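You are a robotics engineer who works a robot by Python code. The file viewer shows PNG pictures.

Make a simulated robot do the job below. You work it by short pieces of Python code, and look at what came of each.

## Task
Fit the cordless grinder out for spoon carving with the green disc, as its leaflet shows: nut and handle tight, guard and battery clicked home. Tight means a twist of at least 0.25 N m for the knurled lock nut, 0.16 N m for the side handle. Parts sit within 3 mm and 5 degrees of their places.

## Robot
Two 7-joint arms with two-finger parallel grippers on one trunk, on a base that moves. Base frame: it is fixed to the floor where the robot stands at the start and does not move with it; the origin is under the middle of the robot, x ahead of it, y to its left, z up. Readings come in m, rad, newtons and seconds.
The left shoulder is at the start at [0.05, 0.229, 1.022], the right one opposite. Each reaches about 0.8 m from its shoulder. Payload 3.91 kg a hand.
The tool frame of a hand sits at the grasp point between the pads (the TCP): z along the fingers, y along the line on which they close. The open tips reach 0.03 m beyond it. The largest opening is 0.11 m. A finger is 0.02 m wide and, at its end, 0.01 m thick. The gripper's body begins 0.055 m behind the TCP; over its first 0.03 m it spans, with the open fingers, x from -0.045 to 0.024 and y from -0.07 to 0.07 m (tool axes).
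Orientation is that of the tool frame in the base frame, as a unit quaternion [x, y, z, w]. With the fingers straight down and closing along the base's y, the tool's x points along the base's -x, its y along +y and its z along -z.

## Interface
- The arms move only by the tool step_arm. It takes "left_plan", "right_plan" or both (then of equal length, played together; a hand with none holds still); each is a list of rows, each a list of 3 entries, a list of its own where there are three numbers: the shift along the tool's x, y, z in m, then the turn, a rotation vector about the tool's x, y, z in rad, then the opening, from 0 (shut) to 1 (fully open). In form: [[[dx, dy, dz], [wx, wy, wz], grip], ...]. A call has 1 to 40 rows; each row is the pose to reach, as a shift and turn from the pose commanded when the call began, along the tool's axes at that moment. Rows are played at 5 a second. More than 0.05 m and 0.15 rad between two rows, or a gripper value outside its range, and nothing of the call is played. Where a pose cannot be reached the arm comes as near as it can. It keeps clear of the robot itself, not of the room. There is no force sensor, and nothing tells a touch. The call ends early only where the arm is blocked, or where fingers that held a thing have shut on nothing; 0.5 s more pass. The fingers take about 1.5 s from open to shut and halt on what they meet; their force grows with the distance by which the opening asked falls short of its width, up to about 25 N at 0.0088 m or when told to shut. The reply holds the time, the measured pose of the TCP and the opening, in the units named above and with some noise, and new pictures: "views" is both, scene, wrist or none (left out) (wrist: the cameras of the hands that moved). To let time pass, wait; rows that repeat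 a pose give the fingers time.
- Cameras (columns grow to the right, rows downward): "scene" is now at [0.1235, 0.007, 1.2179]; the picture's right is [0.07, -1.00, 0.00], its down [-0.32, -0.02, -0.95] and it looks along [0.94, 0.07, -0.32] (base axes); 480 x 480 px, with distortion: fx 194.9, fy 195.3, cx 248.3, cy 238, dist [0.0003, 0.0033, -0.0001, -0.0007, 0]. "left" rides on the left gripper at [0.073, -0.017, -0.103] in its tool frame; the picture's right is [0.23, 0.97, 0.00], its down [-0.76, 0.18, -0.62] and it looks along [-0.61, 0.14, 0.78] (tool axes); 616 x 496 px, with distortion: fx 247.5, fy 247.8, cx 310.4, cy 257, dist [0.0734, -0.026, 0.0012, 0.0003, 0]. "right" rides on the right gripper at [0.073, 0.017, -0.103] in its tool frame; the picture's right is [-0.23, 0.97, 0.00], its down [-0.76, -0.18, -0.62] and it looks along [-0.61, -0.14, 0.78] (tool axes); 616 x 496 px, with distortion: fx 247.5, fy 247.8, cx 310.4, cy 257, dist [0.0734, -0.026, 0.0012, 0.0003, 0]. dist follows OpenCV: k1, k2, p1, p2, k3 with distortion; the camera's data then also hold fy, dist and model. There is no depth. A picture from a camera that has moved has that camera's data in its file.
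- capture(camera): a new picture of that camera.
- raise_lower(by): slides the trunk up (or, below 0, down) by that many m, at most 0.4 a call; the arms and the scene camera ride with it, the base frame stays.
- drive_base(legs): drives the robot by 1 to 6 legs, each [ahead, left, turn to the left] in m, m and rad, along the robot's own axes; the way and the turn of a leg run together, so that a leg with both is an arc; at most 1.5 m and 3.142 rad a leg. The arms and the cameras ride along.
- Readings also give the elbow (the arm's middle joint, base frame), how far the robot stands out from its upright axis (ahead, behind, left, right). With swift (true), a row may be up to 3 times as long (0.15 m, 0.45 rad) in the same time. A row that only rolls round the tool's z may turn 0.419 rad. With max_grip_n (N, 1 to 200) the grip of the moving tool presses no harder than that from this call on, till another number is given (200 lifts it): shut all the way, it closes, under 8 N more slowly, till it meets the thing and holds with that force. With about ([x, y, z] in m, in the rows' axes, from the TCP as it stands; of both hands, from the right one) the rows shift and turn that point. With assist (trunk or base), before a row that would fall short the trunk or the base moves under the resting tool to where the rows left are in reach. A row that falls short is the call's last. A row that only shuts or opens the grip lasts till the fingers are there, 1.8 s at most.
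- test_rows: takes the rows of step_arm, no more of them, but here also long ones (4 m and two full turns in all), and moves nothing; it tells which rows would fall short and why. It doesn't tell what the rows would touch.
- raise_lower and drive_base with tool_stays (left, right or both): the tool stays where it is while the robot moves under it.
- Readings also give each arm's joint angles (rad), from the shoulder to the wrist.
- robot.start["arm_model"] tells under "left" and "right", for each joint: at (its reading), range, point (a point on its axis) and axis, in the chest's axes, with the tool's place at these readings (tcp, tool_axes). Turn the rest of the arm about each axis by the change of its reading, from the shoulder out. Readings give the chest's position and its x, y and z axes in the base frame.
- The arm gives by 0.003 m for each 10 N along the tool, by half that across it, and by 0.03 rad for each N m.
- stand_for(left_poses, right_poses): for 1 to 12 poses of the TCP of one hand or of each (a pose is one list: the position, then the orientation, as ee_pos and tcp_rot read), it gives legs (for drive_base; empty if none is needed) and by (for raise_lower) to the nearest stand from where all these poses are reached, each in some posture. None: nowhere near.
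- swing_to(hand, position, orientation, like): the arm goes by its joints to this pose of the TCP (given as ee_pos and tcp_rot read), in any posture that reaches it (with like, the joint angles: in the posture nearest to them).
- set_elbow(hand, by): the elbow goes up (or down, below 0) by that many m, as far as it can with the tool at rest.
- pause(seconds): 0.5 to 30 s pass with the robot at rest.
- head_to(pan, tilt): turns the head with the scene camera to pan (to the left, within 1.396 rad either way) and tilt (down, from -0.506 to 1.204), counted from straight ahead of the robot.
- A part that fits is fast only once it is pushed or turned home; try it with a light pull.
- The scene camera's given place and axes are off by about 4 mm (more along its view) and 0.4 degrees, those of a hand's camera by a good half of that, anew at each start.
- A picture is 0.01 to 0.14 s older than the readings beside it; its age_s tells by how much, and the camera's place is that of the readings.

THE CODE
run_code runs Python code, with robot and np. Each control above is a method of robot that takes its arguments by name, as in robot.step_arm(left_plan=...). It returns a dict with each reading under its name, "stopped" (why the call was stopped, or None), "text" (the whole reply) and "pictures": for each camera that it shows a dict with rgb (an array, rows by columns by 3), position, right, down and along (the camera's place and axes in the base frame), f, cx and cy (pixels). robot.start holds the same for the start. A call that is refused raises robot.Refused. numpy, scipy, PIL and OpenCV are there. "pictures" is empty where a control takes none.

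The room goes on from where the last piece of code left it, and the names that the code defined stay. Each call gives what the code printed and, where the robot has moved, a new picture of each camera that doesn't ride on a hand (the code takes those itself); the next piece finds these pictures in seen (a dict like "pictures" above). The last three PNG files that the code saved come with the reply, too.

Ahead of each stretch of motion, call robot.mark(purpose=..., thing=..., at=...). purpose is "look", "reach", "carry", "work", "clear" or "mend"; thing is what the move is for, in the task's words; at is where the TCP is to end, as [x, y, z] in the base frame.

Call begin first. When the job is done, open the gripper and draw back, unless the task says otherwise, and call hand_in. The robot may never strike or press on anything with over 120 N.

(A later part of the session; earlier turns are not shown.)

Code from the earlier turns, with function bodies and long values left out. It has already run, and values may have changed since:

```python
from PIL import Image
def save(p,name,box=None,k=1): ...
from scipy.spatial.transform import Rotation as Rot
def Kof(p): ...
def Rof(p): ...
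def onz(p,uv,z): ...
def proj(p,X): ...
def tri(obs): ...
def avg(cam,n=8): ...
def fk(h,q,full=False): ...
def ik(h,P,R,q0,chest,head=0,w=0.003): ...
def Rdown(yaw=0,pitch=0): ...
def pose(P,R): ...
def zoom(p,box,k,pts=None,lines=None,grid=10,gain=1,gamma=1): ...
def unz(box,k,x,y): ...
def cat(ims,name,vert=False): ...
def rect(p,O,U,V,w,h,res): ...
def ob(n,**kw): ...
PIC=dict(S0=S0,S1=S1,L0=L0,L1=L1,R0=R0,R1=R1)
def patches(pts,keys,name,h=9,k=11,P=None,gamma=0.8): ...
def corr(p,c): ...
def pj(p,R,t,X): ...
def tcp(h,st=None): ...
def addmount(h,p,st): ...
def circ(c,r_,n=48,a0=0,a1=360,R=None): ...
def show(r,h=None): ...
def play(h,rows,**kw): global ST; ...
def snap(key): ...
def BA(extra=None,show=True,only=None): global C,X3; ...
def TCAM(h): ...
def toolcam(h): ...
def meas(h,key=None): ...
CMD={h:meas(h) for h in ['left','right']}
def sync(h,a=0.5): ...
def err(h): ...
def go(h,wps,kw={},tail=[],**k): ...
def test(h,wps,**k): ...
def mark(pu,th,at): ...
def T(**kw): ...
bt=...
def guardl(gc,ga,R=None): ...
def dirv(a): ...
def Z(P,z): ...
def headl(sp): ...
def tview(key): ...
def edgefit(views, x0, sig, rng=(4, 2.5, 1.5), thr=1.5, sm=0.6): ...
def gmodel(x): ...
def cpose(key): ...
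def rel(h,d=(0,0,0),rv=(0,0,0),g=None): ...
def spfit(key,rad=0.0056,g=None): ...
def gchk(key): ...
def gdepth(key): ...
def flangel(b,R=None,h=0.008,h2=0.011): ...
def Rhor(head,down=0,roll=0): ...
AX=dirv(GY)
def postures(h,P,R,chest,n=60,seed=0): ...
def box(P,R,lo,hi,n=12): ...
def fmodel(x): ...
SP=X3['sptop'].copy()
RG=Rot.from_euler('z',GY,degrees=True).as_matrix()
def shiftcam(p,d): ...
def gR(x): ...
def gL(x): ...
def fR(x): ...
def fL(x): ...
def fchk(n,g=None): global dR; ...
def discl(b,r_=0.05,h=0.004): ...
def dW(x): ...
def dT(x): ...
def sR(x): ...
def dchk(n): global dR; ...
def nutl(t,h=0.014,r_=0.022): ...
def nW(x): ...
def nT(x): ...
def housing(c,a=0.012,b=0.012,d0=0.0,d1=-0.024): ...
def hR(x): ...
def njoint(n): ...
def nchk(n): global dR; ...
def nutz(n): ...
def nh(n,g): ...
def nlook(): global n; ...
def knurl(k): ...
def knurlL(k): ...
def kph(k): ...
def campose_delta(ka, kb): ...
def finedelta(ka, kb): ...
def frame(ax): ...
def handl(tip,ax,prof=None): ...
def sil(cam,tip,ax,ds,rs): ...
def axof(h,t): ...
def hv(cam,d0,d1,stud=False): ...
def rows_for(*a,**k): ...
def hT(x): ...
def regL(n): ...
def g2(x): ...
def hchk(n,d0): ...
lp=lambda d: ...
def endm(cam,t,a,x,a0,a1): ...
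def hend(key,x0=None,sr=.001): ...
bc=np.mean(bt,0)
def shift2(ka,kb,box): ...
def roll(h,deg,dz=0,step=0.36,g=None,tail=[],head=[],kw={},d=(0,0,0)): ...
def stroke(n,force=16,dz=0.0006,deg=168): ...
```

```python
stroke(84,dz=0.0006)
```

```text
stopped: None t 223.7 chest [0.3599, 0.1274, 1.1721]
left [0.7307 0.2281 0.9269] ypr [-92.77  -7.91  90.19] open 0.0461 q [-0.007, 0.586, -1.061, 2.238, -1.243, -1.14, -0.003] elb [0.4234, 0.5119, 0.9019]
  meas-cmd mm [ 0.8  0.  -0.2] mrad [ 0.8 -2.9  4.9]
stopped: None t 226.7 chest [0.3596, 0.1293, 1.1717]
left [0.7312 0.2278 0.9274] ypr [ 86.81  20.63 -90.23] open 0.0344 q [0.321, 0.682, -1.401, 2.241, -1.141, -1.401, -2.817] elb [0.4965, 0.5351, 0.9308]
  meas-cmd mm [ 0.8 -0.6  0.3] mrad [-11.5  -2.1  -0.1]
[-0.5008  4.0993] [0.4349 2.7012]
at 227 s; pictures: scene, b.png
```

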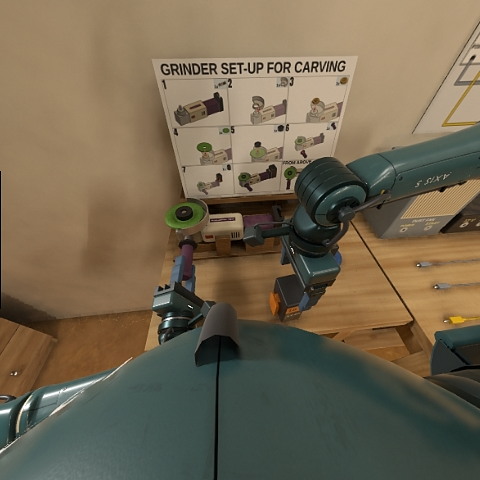

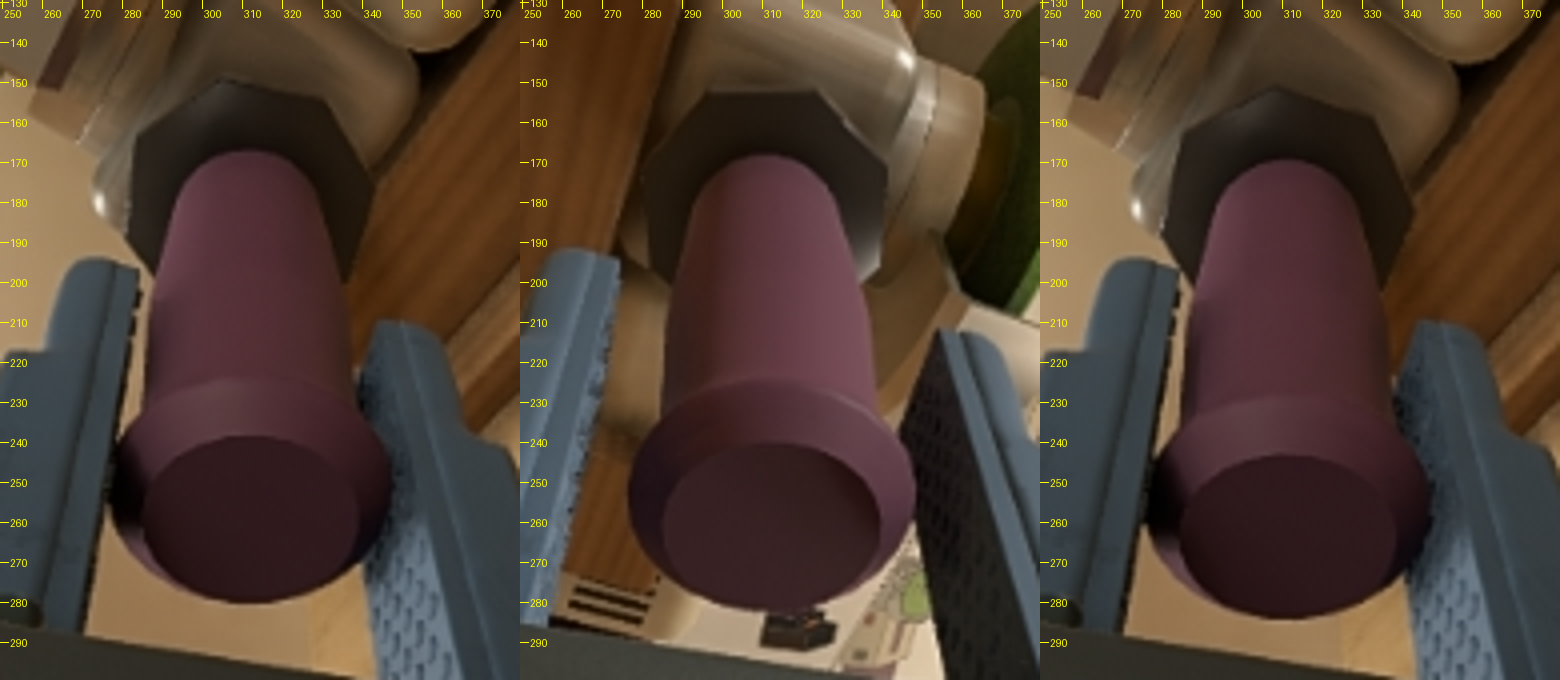

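```python
print(robot.start['arm_model']['left']['joints'][-1] if 'joints' in robot.start['arm_model']['left'] else robot.start['arm_model']['left'])
snap('S85')
print(shift2('S83','S85',(165,195,245,240)),shift2('S83','S85',(160,60,340,180)))
print(robot.test_rows(left_plan=[[[0,0,0],[0,0,0.03],0],[[0,0,0],[0,0,0.055],0]])['text'])
```

```text
{'at': [2.51659, 0.40719, -1.7764, 1.24075, -0.7833, 2.00992, -2.21657], 'range': [[-1.15192, 2.96706], [-0.40143, 2.56563], [-2.56563, 2.56563], [0.03491, 2.51327], [-2.86234, 2.86234], [-2.00713, 2.00713], [-3.00197, 3.00197]], 'point': [[0.05, 0.1646, 0.0], [0.05, 0.229, 0.0], [0.1, 0.2658, 0.0693], [0.2244, 0.3338, 0.2347], [0.2844, 0.2778, 0.2884], [0.3956, 0.1305, 0.3753], [0.3957, 0.1304, 0.3203]], 'axis': [[0.0, -1.0, 0.0], [-0.8109, 0.0, 0.5851], [-0.5373, -0.396, -0.7447], [0.7466, 0.1874, -0.6384], [-0.5453, 0.7221, -0.4258], [0.798, 0.6027, 0.0001], [-0.0005, 0.0004, 1.0]], 'slides': [False, False, False, False, False, False, False], 'tcp': [0.3957, 0.1304, 0.1853], 'tool_axes': [[-1.0, -0.0011, -0.0005], [-0.0011, 1.0, -0.0004], [0.0005, -0.0004, -1.0]]}
[-0.1102 -0.1001] [-0.0207 -0.1995]
every row is in reach
at 227 s; pictures: scene
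```

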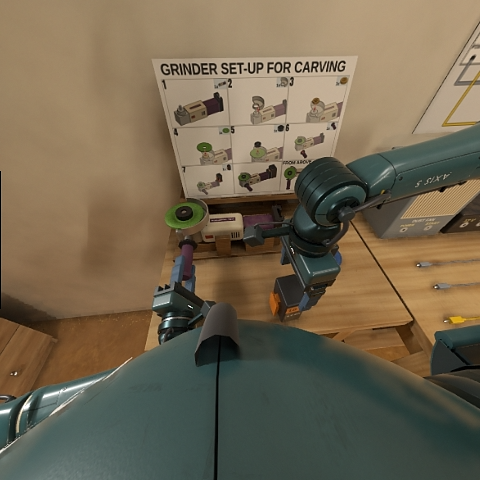

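```python
print(robot.test_rows(left_plan=[[[0,0,0],[0,0,0.04],0],[[0,0,0],[0,0,0.085],0]])['text'])
mark('work','side handle',CMD['left'][0])
r=roll('left',4.8,step=0.03,g=0.0,kw=dict(max_grip_n=22))
snap('L86')
cat([zoom(tview(k),(250,90,380,260),5) for k in ('L85','L86')],'b.png')
```

```text
every row is in reach
stopped: None t 227.8 chest [0.3597, 0.1294, 1.1717]
left [0.7306 0.2269 0.9254] ypr [ 86.81  15.75 -90.44] open 0.0343 q [0.33, 0.686, -1.408, 2.241, -1.141, -1.407, -2.897] elb [0.4977, 0.5362, 0.9324]
  meas-cmd mm [ 0.8 -0.5 -0.3] mrad [-9.8 -5.6 -1.1]
at 228 s; pictures: scene, b.png
```

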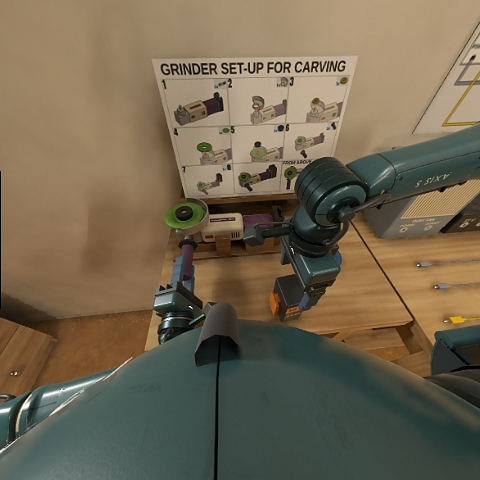

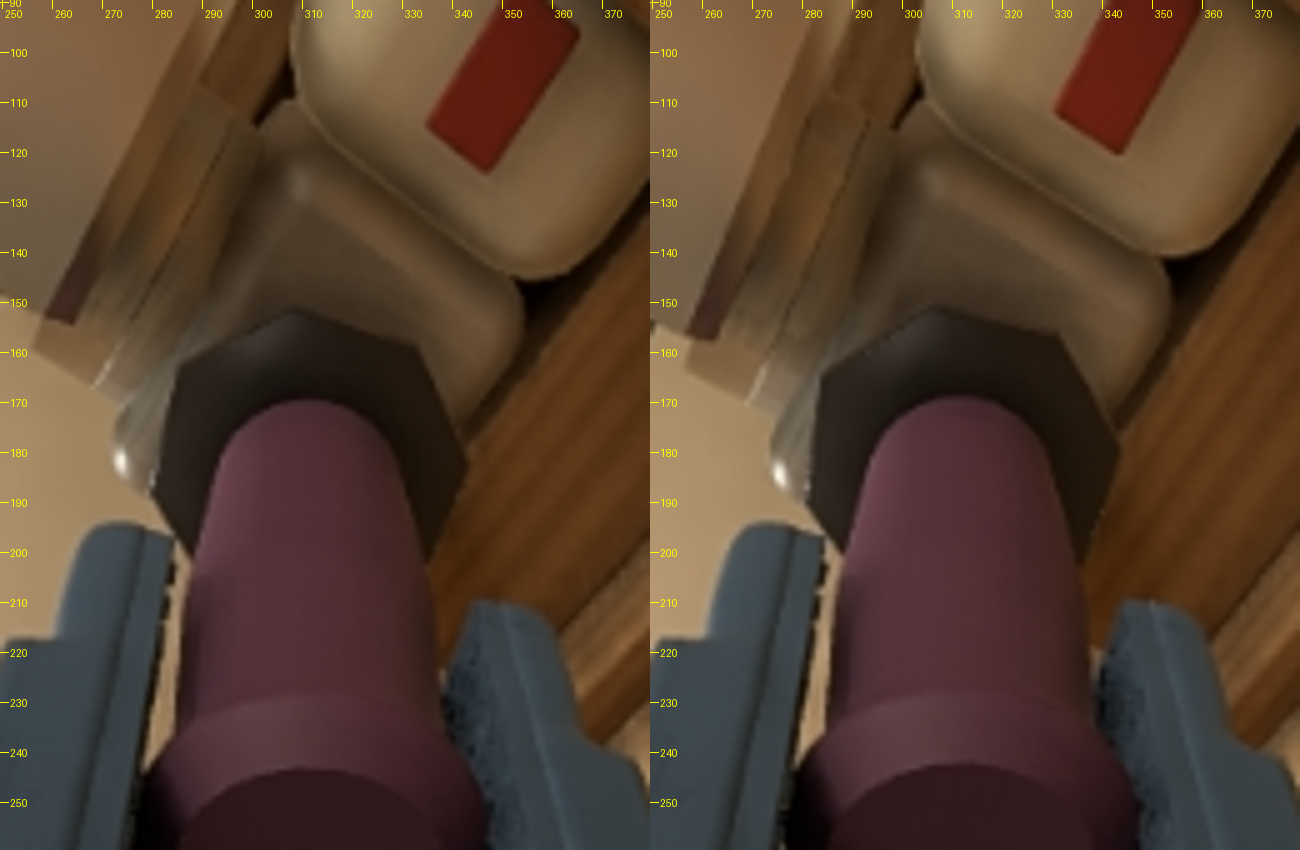

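```python
P0,R0=CMD['left']
R1=R0@Rot.from_rotvec([0,0,np.radians(-30)]).as_matrix()
wps=[(P0-AX*0.05+[0,0.005,0.003],R0,0.7),(np.array([0.675,0.36,0.97]),R1,0.9)]
print(test('left',wps))
```

```text
8 rows: left hand would fall short: row 3, 4, 5, 6, 7, 8 (row 3: the arm would meet the robot's body; short by 0.027 m and 0.087 rad; the last pose is in reach with the trunk moved by 0.05 m; with assist the robot looks for a place from which the rows are in reach)
None
at 228 s; pictures: scene
```

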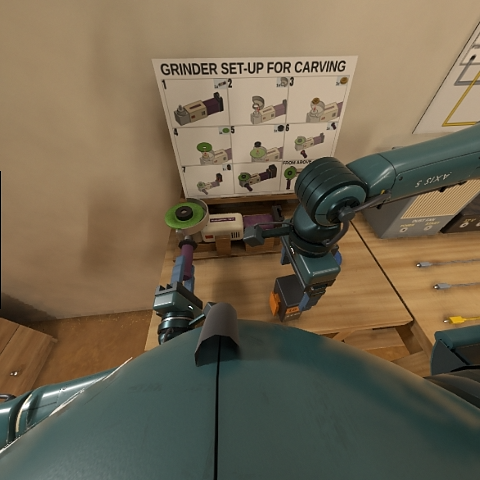

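```python
for P2,R2 in [((0.72,0.38,0.96),R1),((0.73,0.39,0.98),R1),((0.72,0.38,0.95),R0)]:
    wps=[(P0-AX*0.008+[0,0.05,-0.002],R0,0.7),(np.array(P2),R2,0.9)]
    test('left',wps)
```

```text
8 rows: every row is in reach
8 rows: every row is in reach
7 rows: every row is in reach
at 228 s; pictures: scene
```

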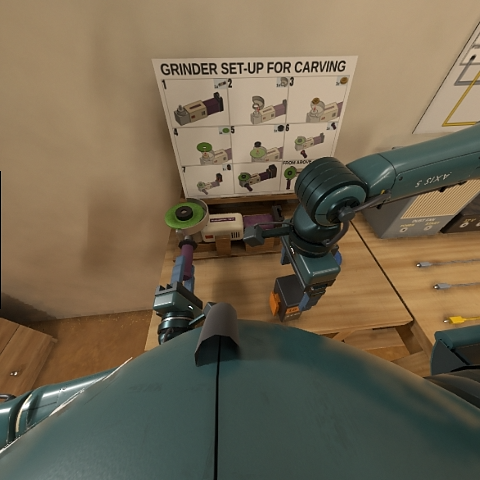

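```python
P2=np.array([0.72,0.38,0.96])
mark('clear','side handle',P2)
r=go('left',[],tail=[0.62])
r=go('left',[(P0-AX*0.008+[0,0.05,-0.003],R0,0.72),(P2,R1,0.9)])
snap('S87');snap('L87');snap('R87')
zoom(C['S87'],(150,180,330,330),6).save('a.png')
Image.fromarray(PIC['L87']['rgb']).save('b.png')
Image.fromarray(PIC['R87']['rgb']).resize((1232,992),Image.BICUBIC).save('c.png')
```

```text
stopped: None t 228.6 chest [0.3595, 0.1294, 1.1718]
left [0.731  0.2275 0.9278] ypr [ 86.89  15.34 -90.36] open 0.0681 q [0.332, 0.686, -1.41, 2.243, -1.14, -1.407, -2.908] elb [0.5026, 0.535, 0.9338]
  meas-cmd mm [ 0.7 -0.4  1.4] mrad [-1.3 -5.7  0.2]
stopped: None t 230.7 chest [0.359, 0.1287, 1.1714]
left [0.7201 0.3809 0.9619] ypr [ 86.8   45.15 -89.78] open 0.0981 q [0.258, 1.33, -1.304, 2.452, -1.136, -1.257, -1.969] elb [0.446, 0.6521, 1.0828]
  meas-cmd mm [-0.2  0.4  0.8] mrad [ 0.4  1.4 -5.2]
at 231 s; pictures: scene, a.png, b.png, c.png
```

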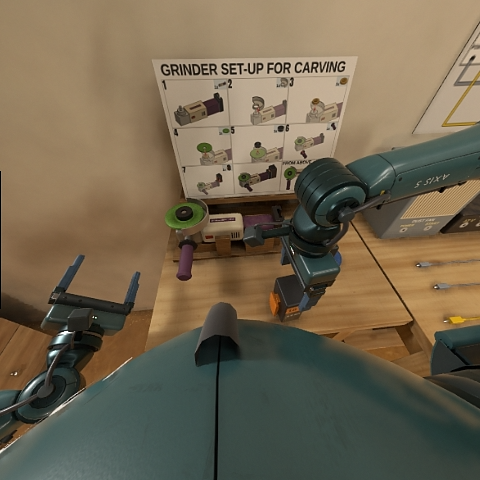

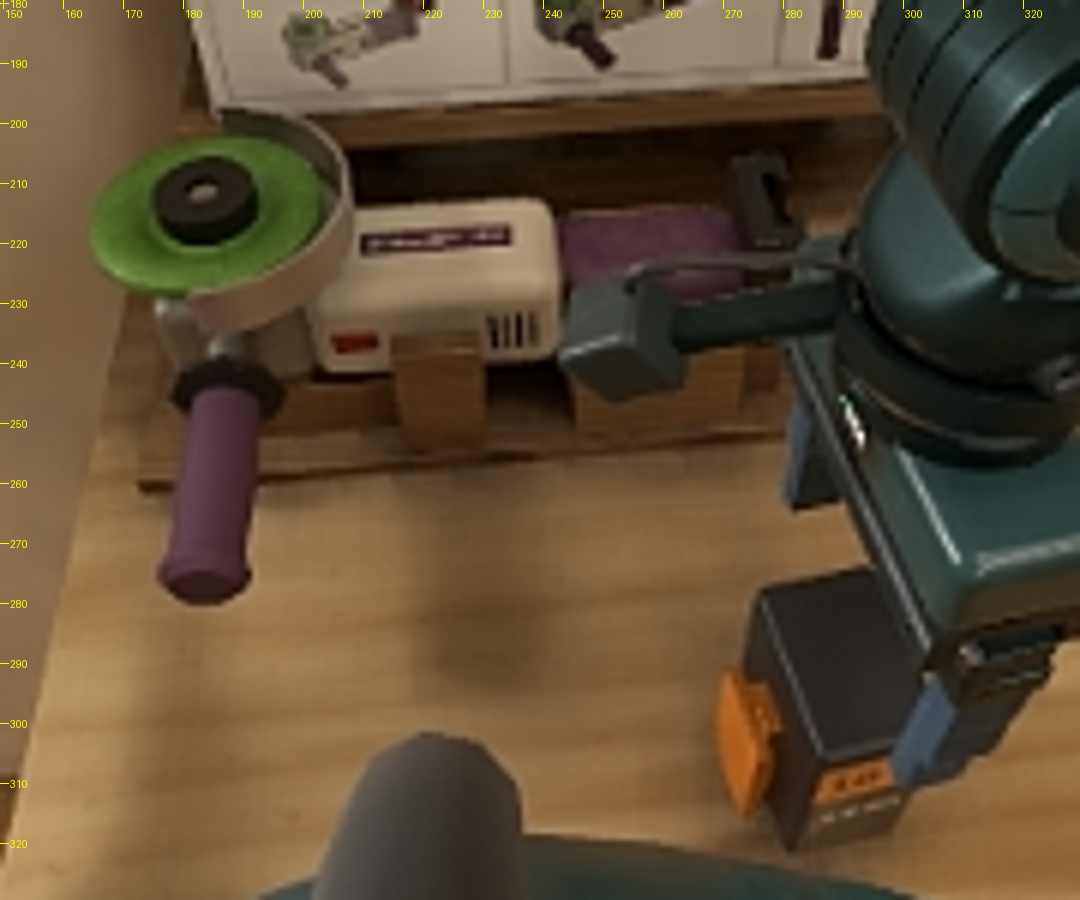

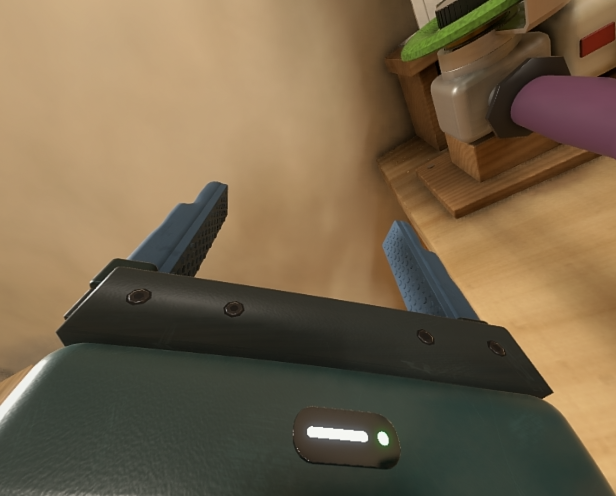

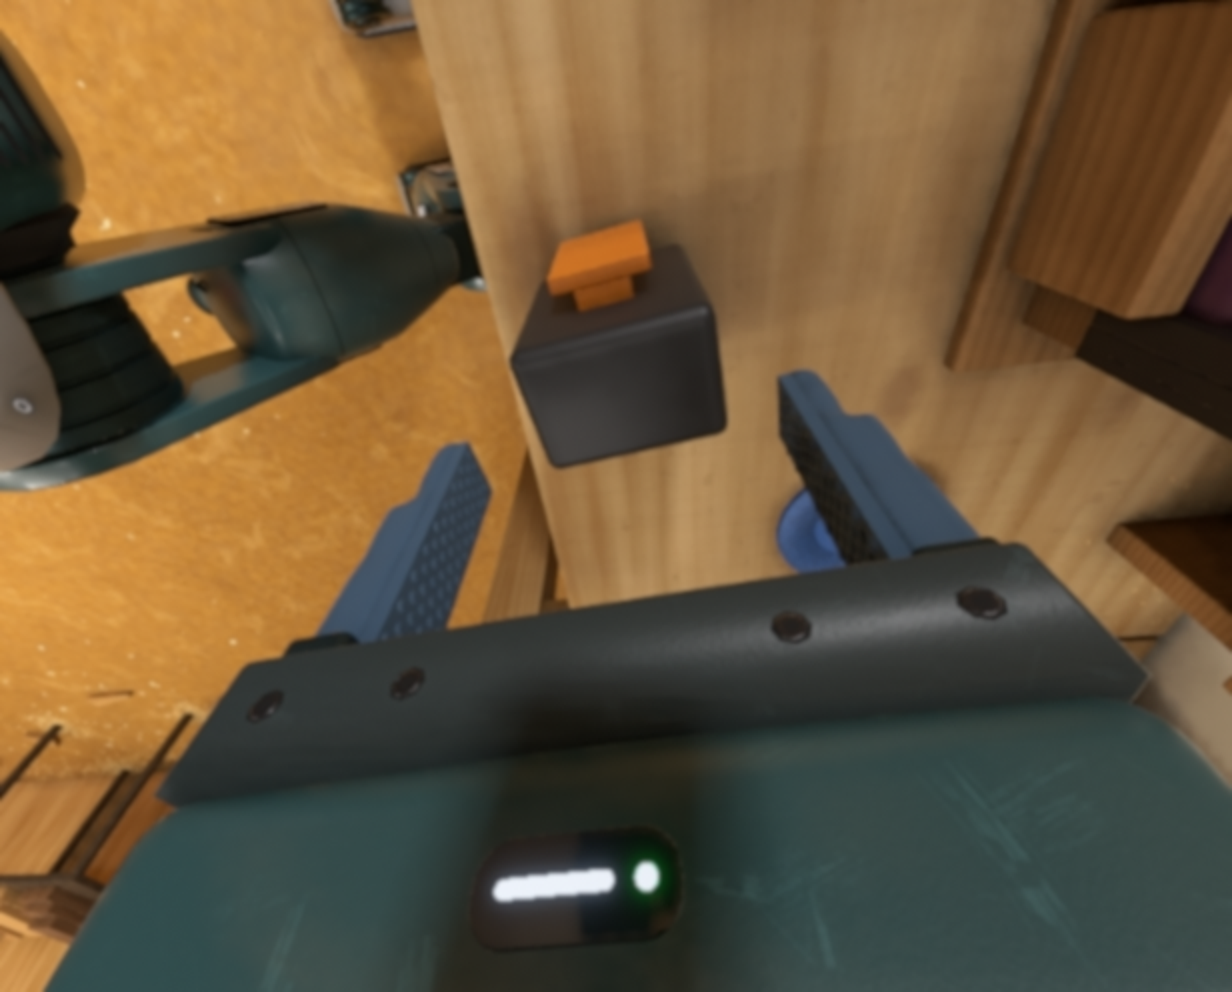

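```python
print(list(C.keys()))
zoom(C['R87'],(245,100,375,245),8,gamma=0.7).save('a.png')
zoom(C['L1'],(45,100,140,200),10,gamma=0.5).save('b.png')
Image.fromarray(PIC['R55']['rgb']).resize((1232,992),Image.BICUBIC).save('c.png')
print(bt,bc); print({k:v for k,v in X3.items()})
```

```text
['S0', 'S1', 'L0', 'L1', 'R0', 'R1', 'S2', 'L2', 'R2', 'L3', 'S3', 'R3', 'L4', 'S4', 'R4', 'L5', 'S5', 'R5', 'L6', 'L7', 'L8', 'S8', 'R8', 'L9', 'L10', 'L11', 'S11', 'R11', 'L12', 'L13', 'L14', 'S14', 'R14', 'L15', 'L16', 'L17', 'L18', 'R18', 'S18', 'R19', 'R20', 'R21', 'L21', 'R22', 'L22', 'R23', 'L23', 'R24', 'L24', 'R25', 'L25', 'S25', 'R26', 'R27', 'R28', 'R29', 'R30', 'R31', 'R32', 'L32', 'R33', 'L33', 'R34', 'L34', 'R35', 'L35', 'S35', 'R36', 'R37', 'R38', 'L38', 'S38', 'R39', 'L39', 'R40', 'L40', 'R41', 'L41', 'R42', 'L42', 'R43', 'L43', 'R44', 'L44', 'L45', 'R45', 'L46', 'R46', 'L47', 'R47', 'L48', 'R48', 'L49', 'R49', 'L50', 'R50', 'L51', 'R51', 'L52', 'R52', 'L53', 'R53', 'L54', 'R54', 'R55', 'L55', 'S55', 'R56', 'L56', 'R57', 'L57', 'S57', 'R58', 'L58', 'R59', 'L59', 'R60', 'L60', 'L61', 'S61', 'R61', 'L62', 'S62', 'R62', 'L63', 'L64', 'R65', 'L65', 'S65', 'L66', 'S66', 'R66', 'L67', 'S67', 'L68', 'L69', 'S69', 'L70', 'L71', 'L72', 'L73', 'L74', 'L75', 'L76', 'L77', 'L78', 'L79', 'L80', 'L81', 'L82', 'L83', 'S83', 'L84', 'L85', 'S85', 'L86', 'S87', 'L87', 'R87']
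[array([ 0.6106, -0.0261,  0.9397]), array([0.6065, 0.0185, 0.9362]), array([0.6732, 0.0227, 0.9381]), array([ 0.6766, -0.0224,  0.9378])] [ 0.6417 -0.0018  0.9379]
{'gjR': array([0.6993, 0.1401, 0.8598]), 'gjL': array([0.6954, 0.193 , 0.859 ]), 'gwL': array([0.6931, 0.2259, 0.8848]), 'gwR': array([0.702 , 0.107 , 0.8852]), 'hole': array([0.8242, 0.2212, 0.9241]), 'sptop': array([0.8666, 0.2191, 0.9919]), 'green': array([ 0.6398, -0.1939,  0.8491]), 'blue': array([ 0.7715, -0.1596,  0.8503]), 'crL': array([0.8207, 0.2806, 0.8585]), 'crR': array([ 0.8029, -0.0575,  0.8579]), 'tR': array([ 0.5643, -0.2934,  0.847 ]), 'tL': array([0.5957, 0.3226, 0.8481]), 'sFR': array([ 0.8227, -0.0378,  0.968 ]), 'sFL': array([ 0.8246, -0.0141,  0.9659]), 'sBL': array([ 0.883 , -0.0167,  0.9677]), 'sBR': array([ 0.8816, -0.0404,  0.9684]), 'j1': array([0.7   , 0.0748, 0.8595]), 'j2': array([0.7456, 0.0466, 0.8604]), 'w1': array([0.6714, 0.0918, 0.8841]), 'w2': array([0.7742, 0.0293, 0.8853]), 'fl': array([ 0.8682, -0.2121,  0.8602]), 'sh': array([ 0.9239, -0.2132,  0.965 ])}
at 231 s; pictures: a.png, b.png, c.png
```

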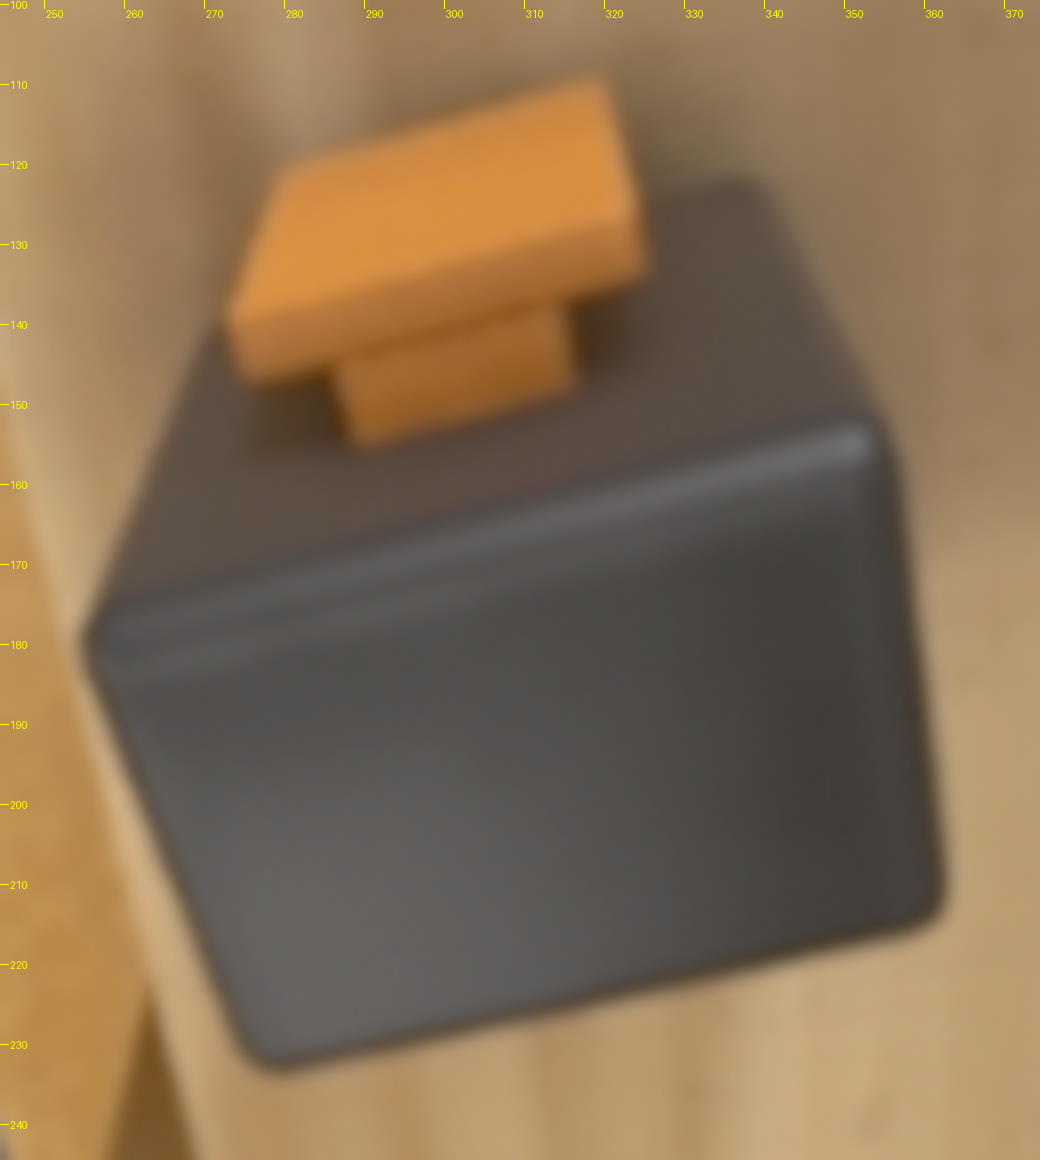

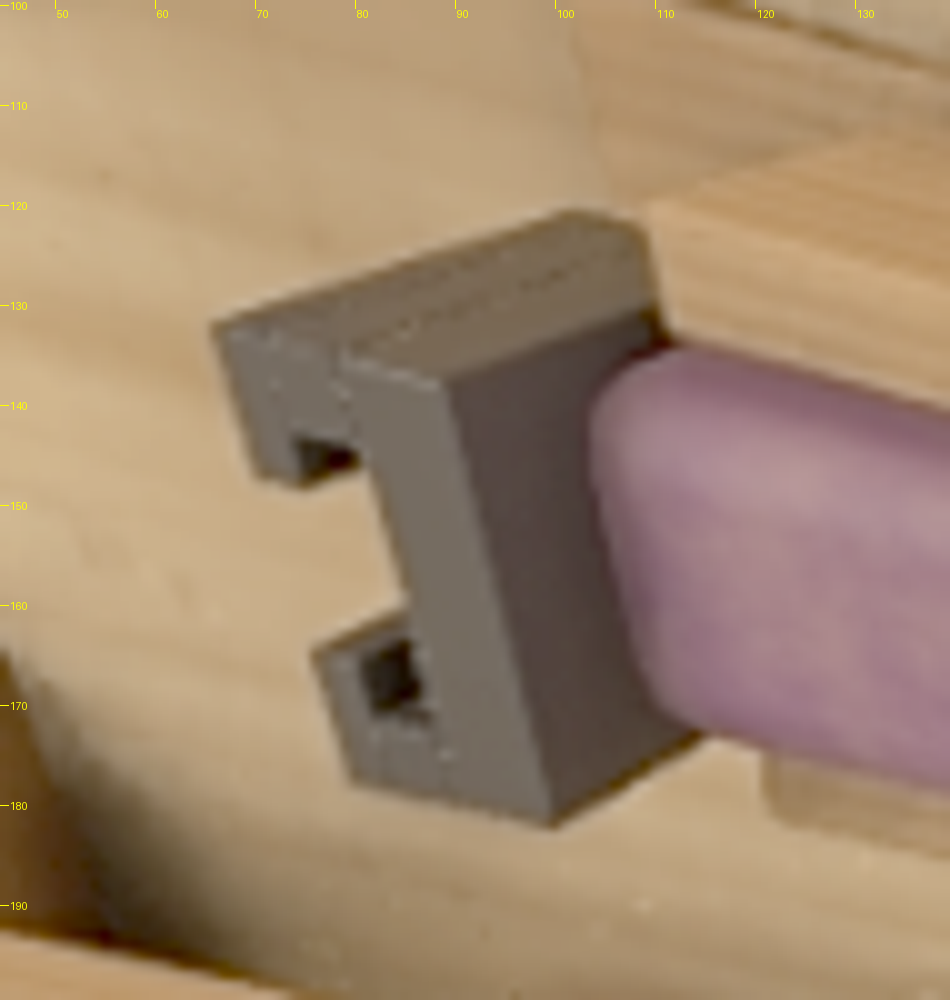

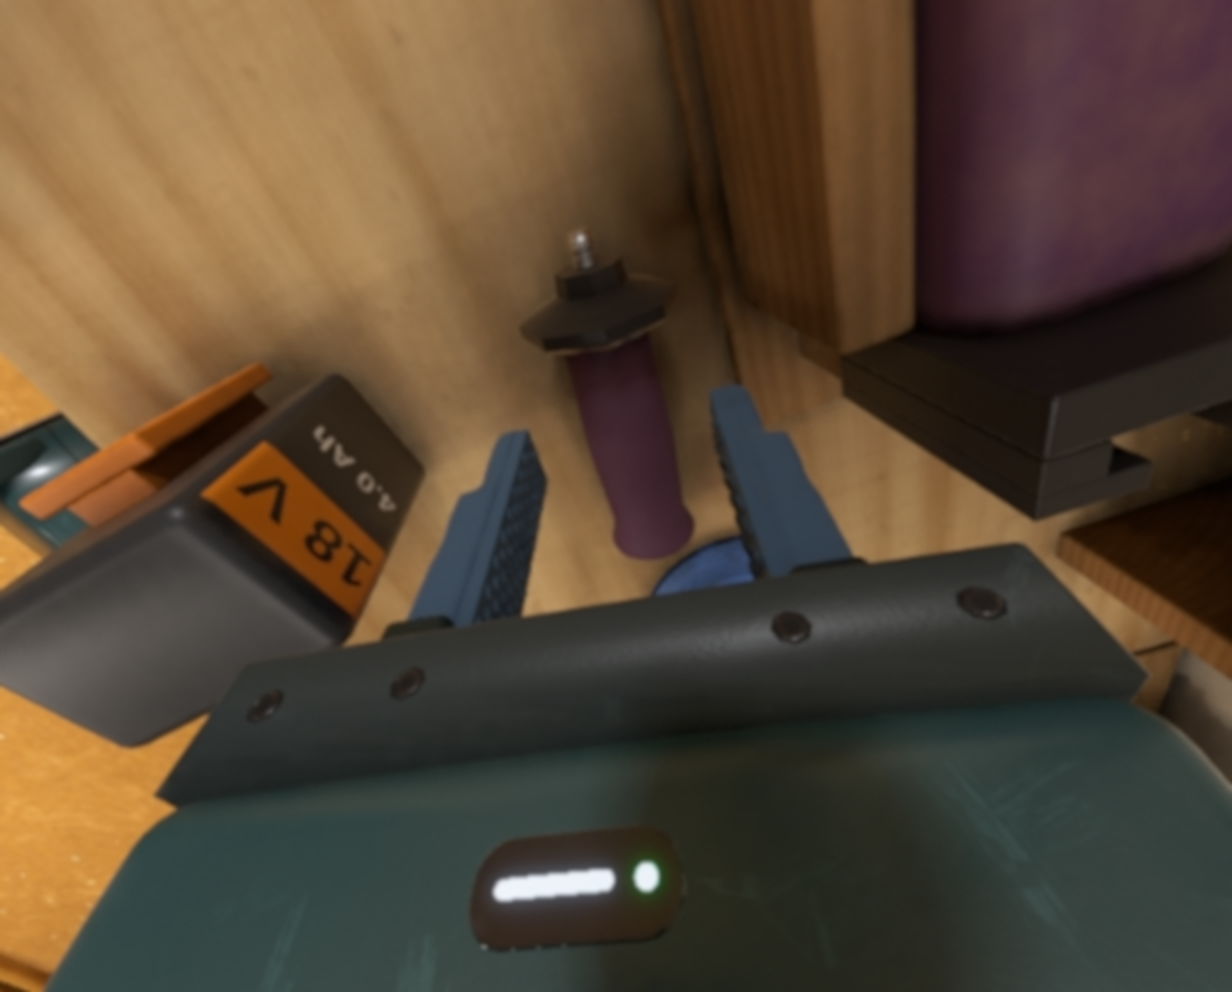

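```python
def vis(P):
    o=[]
    for k,c in C.items():
        d=P-c['position'];z=d@np.array(c['along'])
        if z<=0.02 or np.linalg.norm(d)/z>1.9: continue
        u,v=proj(c,np.array([P]))[0];H,W=c['rgb'].shape[:2]
        if 10<u<W-10 and 10<v<(H-10 if k[0]=='S' else 330): o.append((round(np.linalg.norm(d),3),k,int(u),int(v)))
    return sorted(o)
print(vis(np.array([0.64,0.035,0.89])))
print(vis(np.array([0.852,-0.03,0.967])))
zoom(C['R55'],(0,170,220,380),5.5,gamma=0.7).save('a.png')
zoom(C['R55'],(410,110,616,280),6,gamma=0.55).save('b.png')
```

```text
[(np.float64(0.166), 'R56', 28, 255), (np.float64(0.192), 'R55', 79, 209), (np.float64(0.215), 'L5', 395, 293), (np.float64(0.215), 'R65', 300, 122), (np.float64(0.215), 'R87', 302, 122), (np.float64(0.216), 'R66', 304, 124), (np.float64(0.302), 'R57', 575, 271), (np.float64(0.311), 'R58', 570, 285), (np.float64(0.314), 'R59', 570, 289), (np.float64(0.315), 'R60', 571, 288), (np.float64(0.315), 'R61', 574, 291), (np.float64(0.315), 'R62', 574, 291), (np.float64(0.377), 'S1', 334, 445), (np.float64(0.387), 'R2', 350, 79), (np.float64(0.387), 'R5', 350, 78), (np.float64(0.388), 'R1', 350, 78), (np.float64(0.388), 'R3', 350, 78), (np.float64(0.388), 'R4', 349, 79), (np.float64(0.388), 'R8', 348, 80), (np.float64(0.389), 'R11', 350, 79), (np.float64(0.389), 'R14', 349, 79), (np.float64(0.404), 'R48', 543, 260), (np.float64(0.439), 'R32', 204, 324), (np.float64(0.47), 'L18', 505, 234), (np.float64(0.47), 'L21', 505, 234), (np.float64(0.47), 'L22', 504, 234), (np.float64(0.47), 'L23', 504, 234), (np.float64(0.47), 'L24', 504, 234), (np.float64(0.47), 'L25', 504, 234), (np.float64(0.47), 'L32', 504, 234), (np.float64(0.47), 'L33', 504, 234), (np.float64(0.47), 'L34', 504, 234), (np.float64(0.47), 'L35', 504, 234),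 (np.float64(0.47), 'L38', 504, 234), (np.float64(0.47), 'L39', 504, 234), (np.float64(0.47), 'L40', 504, 234), (np.float64(0.47), 'L56', 505, 234), (np.float64(0.471), 'L41', 502, 234), (np.float64(0.471), 'L42', 502, 234), (np.float64(0.471), 'S2', 271, 302), (np.float64(0.471), 'S3', 271, 302), (np.float64(0.471), 'S35', 271, 302), (np.float64(0.471), 'S5', 271, 302), (np.float64(0.471), 'S57', 271, 302), (np.float64(0.471), 'S67', 271, 302), (np.float64(0.471), 'S69', 271, 302), (np.float64(0.471), 'S8', 271, 302), (np.float64(0.471), 'S83', 271, 302), (np.float64(0.471), 'S85', 271, 302), (np.float64(0.472), 'L43', 502, 234), (np.float64(0.472), 'L44', 505, 234), (np.float64(0.472), 'L45', 505, 234), (np.float64(0.472), 'L46', 505, 234), (np.float64(0.472), 'L47', 505, 234), (np.float64(0.472), 'L48', 505, 234), (np.float64(0.472), 'L49', 505, 234), (np.float64(0.472), 'L50', 505, 234), (np.float64(0.472), 'L51', 505, 234), (np.float64(0.472), 'L52', 505, 234), (np.float64(0.472), 'L53', 505, 234), (np.float64(0.472), 'L54', 505, 234), (np.float64(0.472), 'L55', 505, 234), (np.float64(0.472), 'L57', 505, 234), (np.float64(0.472), 'L58', 505, 234), (np.float64(0.472), 'L59', 505, 234), (np.float64(0.472), 'L60', 503, 234), (np.float64(0.472), 'S11', 271, 302), (np.float64(0.472), 'S14', 271, 302), (np.float64(0.472), 'S18', 271, 302), (np.float64(0.472), 'S25', 271, 302), (np.float64(0.472), 'S38', 271, 302), (np.float64(0.472), 'S4', 271, 302), (np.float64(0.472), 'S55', 271, 302), (np.float64(0.472), 'S61', 271, 302), (np.float64(0.472), 'S62', 271, 302), (np.float64(0.472), 'S65', 271, 302), (np.float64(0.472), 'S66', 271, 302), (np.float64(0.472), 'S87', 271, 302), (np.float64(0.531), 'L0', 238, 240), (np.float64(0.575), 'R0', 431, 271), (np.float64(0.612), 'S0',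 252, 285)]
[(np.float64(0.322), 'R21', 13, 261), (np.float64(0.395), 'R2', 333, 257), (np.float64(0.395), 'R3', 333, 256), (np.float64(0.395), 'R5', 333, 257), (np.float64(0.396), 'R1', 333, 257), (np.float64(0.396), 'R14', 332, 257), (np.float64(0.396), 'R4', 332, 257), (np.float64(0.396), 'R8', 331, 258), (np.float64(0.397), 'R11', 333, 257), (np.float64(0.406), 'L62', 278, 318), (np.float64(0.406), 'L76', 277, 322), (np.float64(0.406), 'L84', 277, 325), (np.float64(0.407), 'L74', 278, 323), (np.float64(0.407), 'L78', 277, 323), (np.float64(0.407), 'L82', 276, 324), (np.float64(0.408), 'L63', 278, 321), (np.float64(0.408), 'L65', 278, 322), (np.float64(0.408), 'L72', 277, 321), (np.float64(0.408), 'L80', 276, 323), (np.float64(0.409), 'L64', 278, 321), (np.float64(0.409), 'L70', 278, 321), (np.float64(0.465), 'L1', 81, 157), (np.float64(0.465), 'L2', 81, 156), (np.float64(0.476), 'S1', 335, 294), (np.float64(0.508), 'L18', 427, 102), (np.float64(0.508), 'L21', 427, 102), (np.float64(0.508), 'L23', 427, 102), (np.float64(0.508), 'L25', 427, 102), (np.float64(0.508), 'L33', 427, 102), (np.float64(0.508), 'L56', 427, 102), (np.float64(0.509), 'L22', 427, 102), (np.float64(0.509), 'L24', 427, 102), (np.float64(0.509), 'L32', 427, 102), (np.float64(0.509), 'L34', 427, 102), (np.float64(0.509), 'L35', 427, 102), (np.float64(0.509), 'L38', 427, 102), (np.float64(0.509), 'L39', 427, 102), (np.float64(0.509), 'L40', 427, 102), (np.float64(0.51), 'L41', 426, 104), (np.float64(0.51), 'L42', 426, 104), (np.float64(0.51), 'L43', 426, 104), (np.float64(0.51), 'L44', 428, 102), (np.float64(0.51), 'L45', 428, 102), (np.float64(0.51), 'L46', 428, 103), (np.float64(0.51), 'L47', 428, 102), (np.float64(0.51), 'L48', 428, 102), (np.float64(0.51), 'L49', 428, 102), (np.float64(0.51), 'L50',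 428, 102), (np.float64(0.51), 'L51', 428, 102), (np.float64(0.51), 'L52', 428, 102), (np.float64(0.51), 'L53', 428, 102), (np.float64(0.51), 'L54', 428, 102), (np.float64(0.51), 'L55', 428, 102), (np.float64(0.51), 'L57', 428, 103), (np.float64(0.51), 'L58', 428, 102), (np.float64(0.51), 'L59', 428, 102), (np.float64(0.51), 'L60', 427, 103), (np.float64(0.542), 'S2', 279, 212), (np.float64(0.542), 'S57', 278, 212), (np.float64(0.543), 'S11', 278, 212), (np.float64(0.543), 'S14', 279, 212), (np.float64(0.543), 'S18', 278, 212), (np.float64(0.543), 'S25', 278, 212), (np.float64(0.543), 'S3', 278, 212), (np.float64(0.543), 'S35', 278, 212), (np.float64(0.543), 'S38', 278, 212), (np.float64(0.543), 'S4', 278, 212), (np.float64(0.543), 'S5', 278, 212), (np.float64(0.543), 'S55', 278, 212), (np.float64(0.543), 'S61', 278, 212), (np.float64(0.543), 'S62', 279, 212), (np.float64(0.543), 'S65', 278, 212), (np.float64(0.543), 'S67', 279, 212), (np.float64(0.543), 'S69', 278, 212), (np.float64(0.543), 'S8', 278, 212), (np.float64(0.543), 'S83', 278, 212), (np.float64(0.543), 'S85', 278, 212), (np.float64(0.543), 'S87', 278, 212), (np.float64(0.544), 'S66', 279, 212), (np.float64(0.645), 'L0', 195, 329), (np.float64(0.771), 'S0', 272, 239)]
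at 231 s; pictures: a.png, b.png
```

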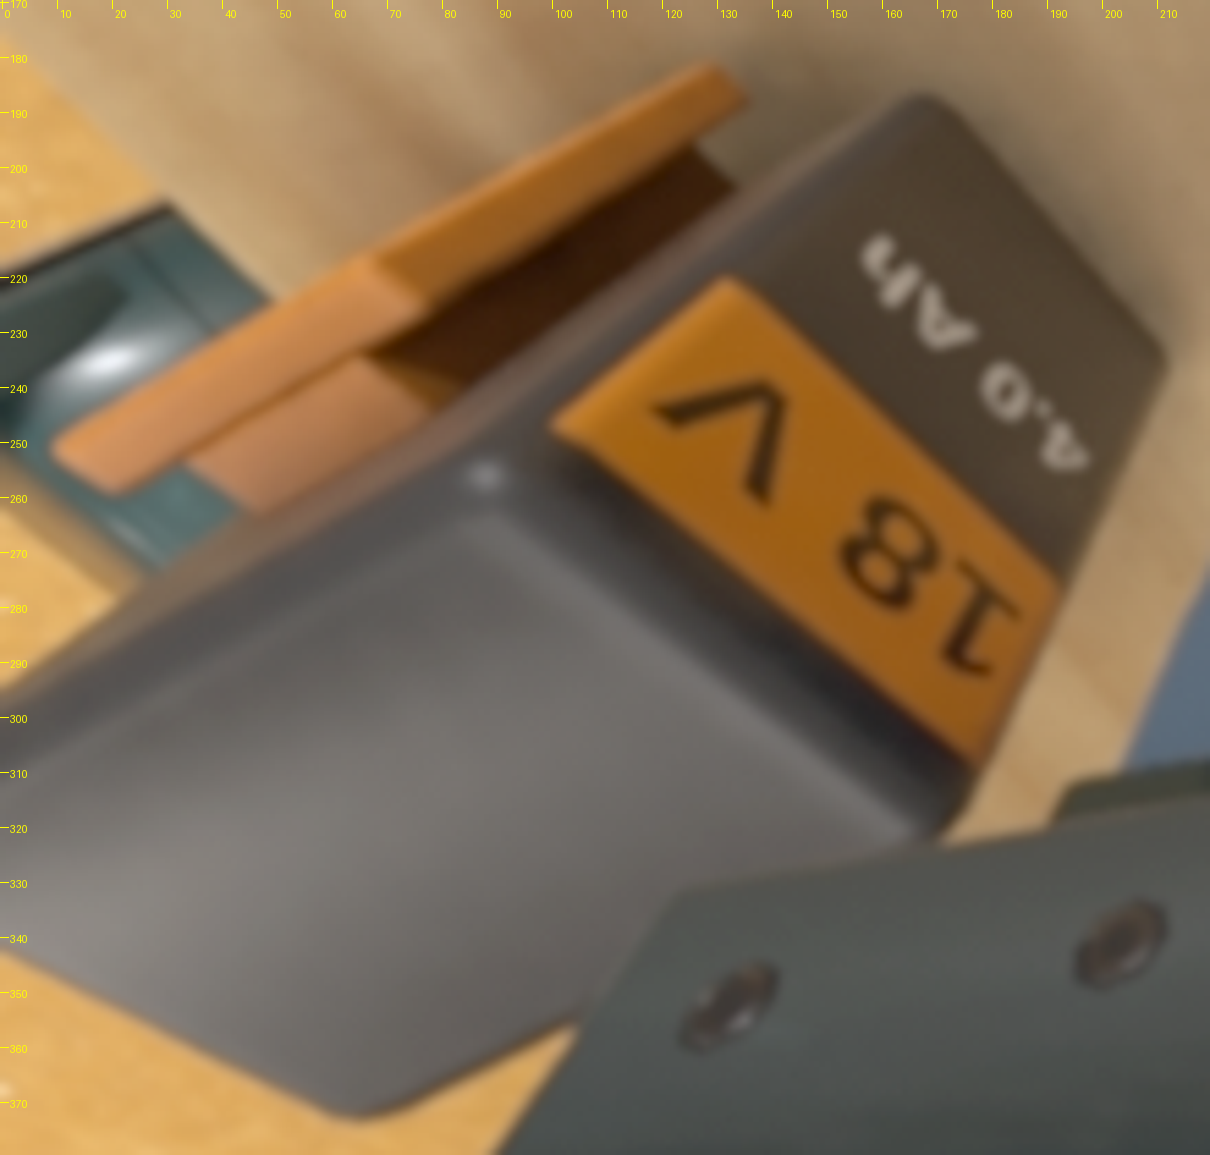

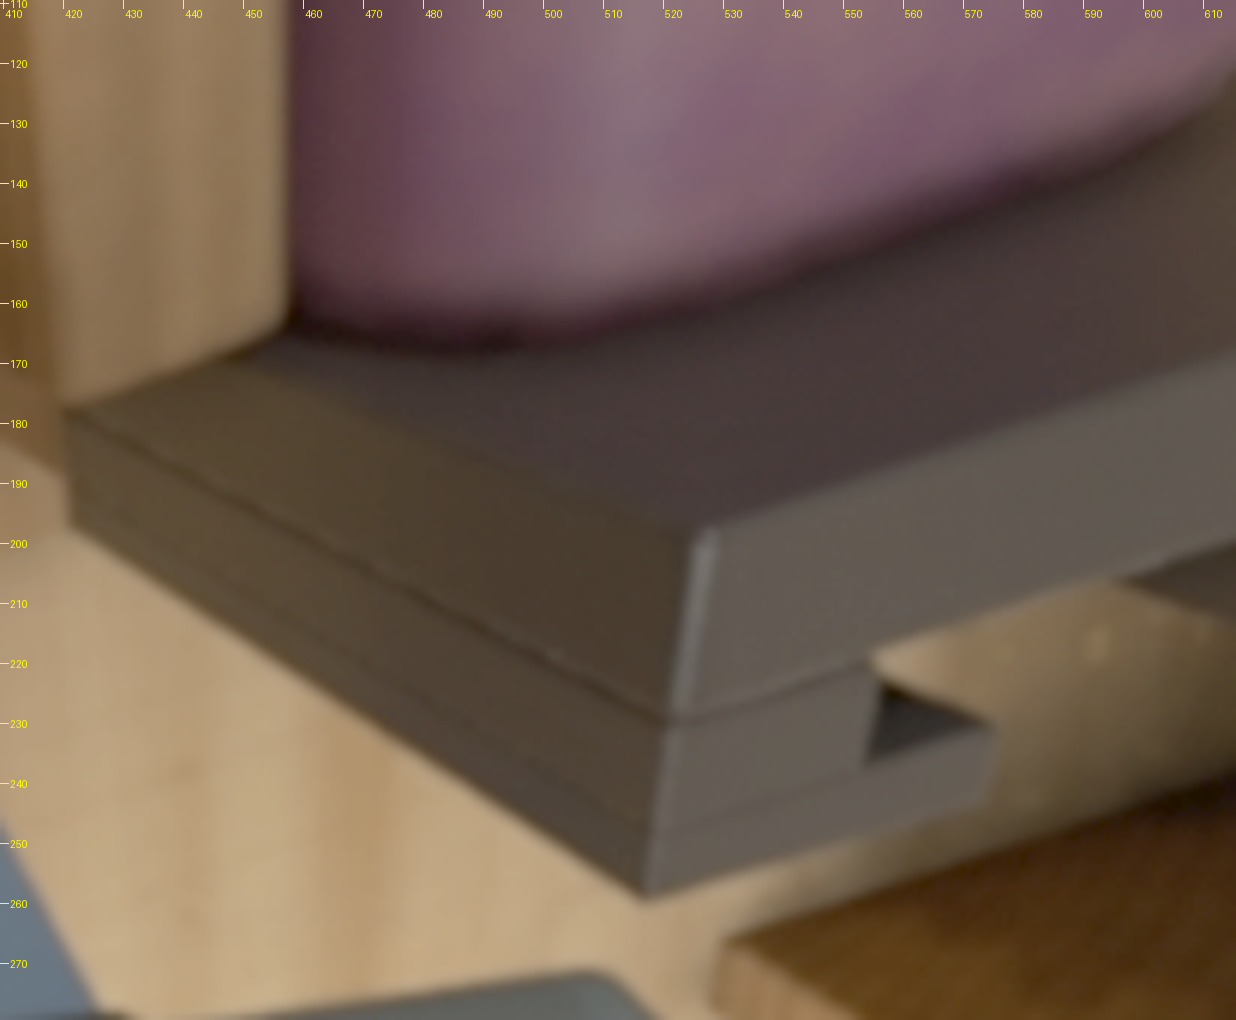

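```python
a=T(R87=(273,139.5),R55=(8.5,251));b=T(R87=(324,125.5),R55=(66,216));c_=T(R87=(325.5,134.5),R55=(76,225));d_=T(R87=(275.5,147.5),R55=(20,259.5))
e_=T(R87=(319.5,108.5),R55=(129,181));f_=T(R87=(289,155.5),R55=(46,263));g_=T(R87=(316.5,148),R55=(78,244))
print('socket')
s1=T(R55=(526.5,197.5),L1=(89,137.5));s2=T(R55=(517,259.5),L1=(65.5,132));s3=T(R55=(555,218),L1=(80.5,144.5));s4=T(R55=(575.5,230),L1=(74.5,148.3));s5=T(R55=(573,243),L1=(69.8,147))
for nm,uv in dict(FL=(526.5,197.5),FM=(522,230),FN=(519,249),FR=(517,259.5),in1=(556.5,218.5),in2=(553.5,237),lip1=(575.5,230),lip2=(573,243)).items():
    print(nm,(RG.T@(onz(C['R55'],uv,0.9675)-SP))*1000)
for nm,uv in dict(FL=(89,137.5),FR=(65.5,132),BL=(100,182.3),BR=(79.5,177.7),lipF=(69.8,147),lipB=(75.5,164.7),inB=(87.3,171.3),inB2=(81.7,170),inF=(73.7,143),inF2=(80.5,144.5)).items():
    print(nm,(RG.T@(onz(C['L1'],uv,0.9675)-SP))*1000)
cat([zoom(C['R2'],(300,215,370,290),9,gamma=0.5),zoom(C['S55'],(260,195,300,260),10,gamma=0.5)],'a.png')
cat([zoom(C['L0'],(170,300,220,360),9,gamma=0.5),zoom(C['R0'],(330,200,480,340),4,gamma=0.6),zoom(C['S1'],(310,270,360,350),7,gamma=0.5)],'b.png')
```

```text
[0.6194 0.0332 0.9166] [0.1, 0.2]
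[0.6549 0.0359 0.9167] [0.2, 0.4]
[0.6552 0.0308 0.9171] [0.6, 0.9]
[0.6198 0.0279 0.9168] [0.0, 0.0]
[0.6545 0.0365 0.858 ] [0.7, 0.8]
[0.628  0.0215 0.9171] [0.2, 0.4]
[0.648  0.0232 0.9168] [0.4, 0.5]
socket
[ 0.8241 -0.0137  0.9664] [0.2, 0.1]
[ 0.8242 -0.041   0.9644] [0.9, 0.4]
[ 0.8363 -0.0282  0.9642] [0.2, 0.1]
[ 0.842  -0.0351  0.9664] [0.1, 0.1]
[ 0.8412 -0.0398  0.9672] [0.4, 0.2]
FL [ -31.1307 -233.7262  -24.4239]
FM [ -31.0308 -246.062   -24.4239]
FN [ -31.1306 -254.2041  -24.4239]
FR [ -31.3287 -259.0063  -24.4239]
in1 [ -19.983  -246.0998  -24.4239]
in2 [ -19.5801 -253.8629  -24.4239]
lip1 [ -12.2865 -253.9778  -24.4239]
lip2 [ -11.8968 -259.7719  -24.4239]
FL [ -30.5607 -233.9233  -24.4239]
FR [ -29.6989 -259.1488  -24.4239]
BL [  28.6495 -234.8616  -24.4239]
BR [  29.0004 -259.1665  -24.4239]
lipF [ -11.715  -259.4628  -24.4239]
lipB [  10.9726 -259.1521  -24.4239]
inB [  16.4758 -247.0291  -24.4239]
inB2 [  16.5497 -253.4999  -24.4239]
inF [ -18.3283 -253.47    -24.4239]
inF2 [ -18.6573 -246.02    -24.4239]
at 231 s; pictures: a.png, b.png
```

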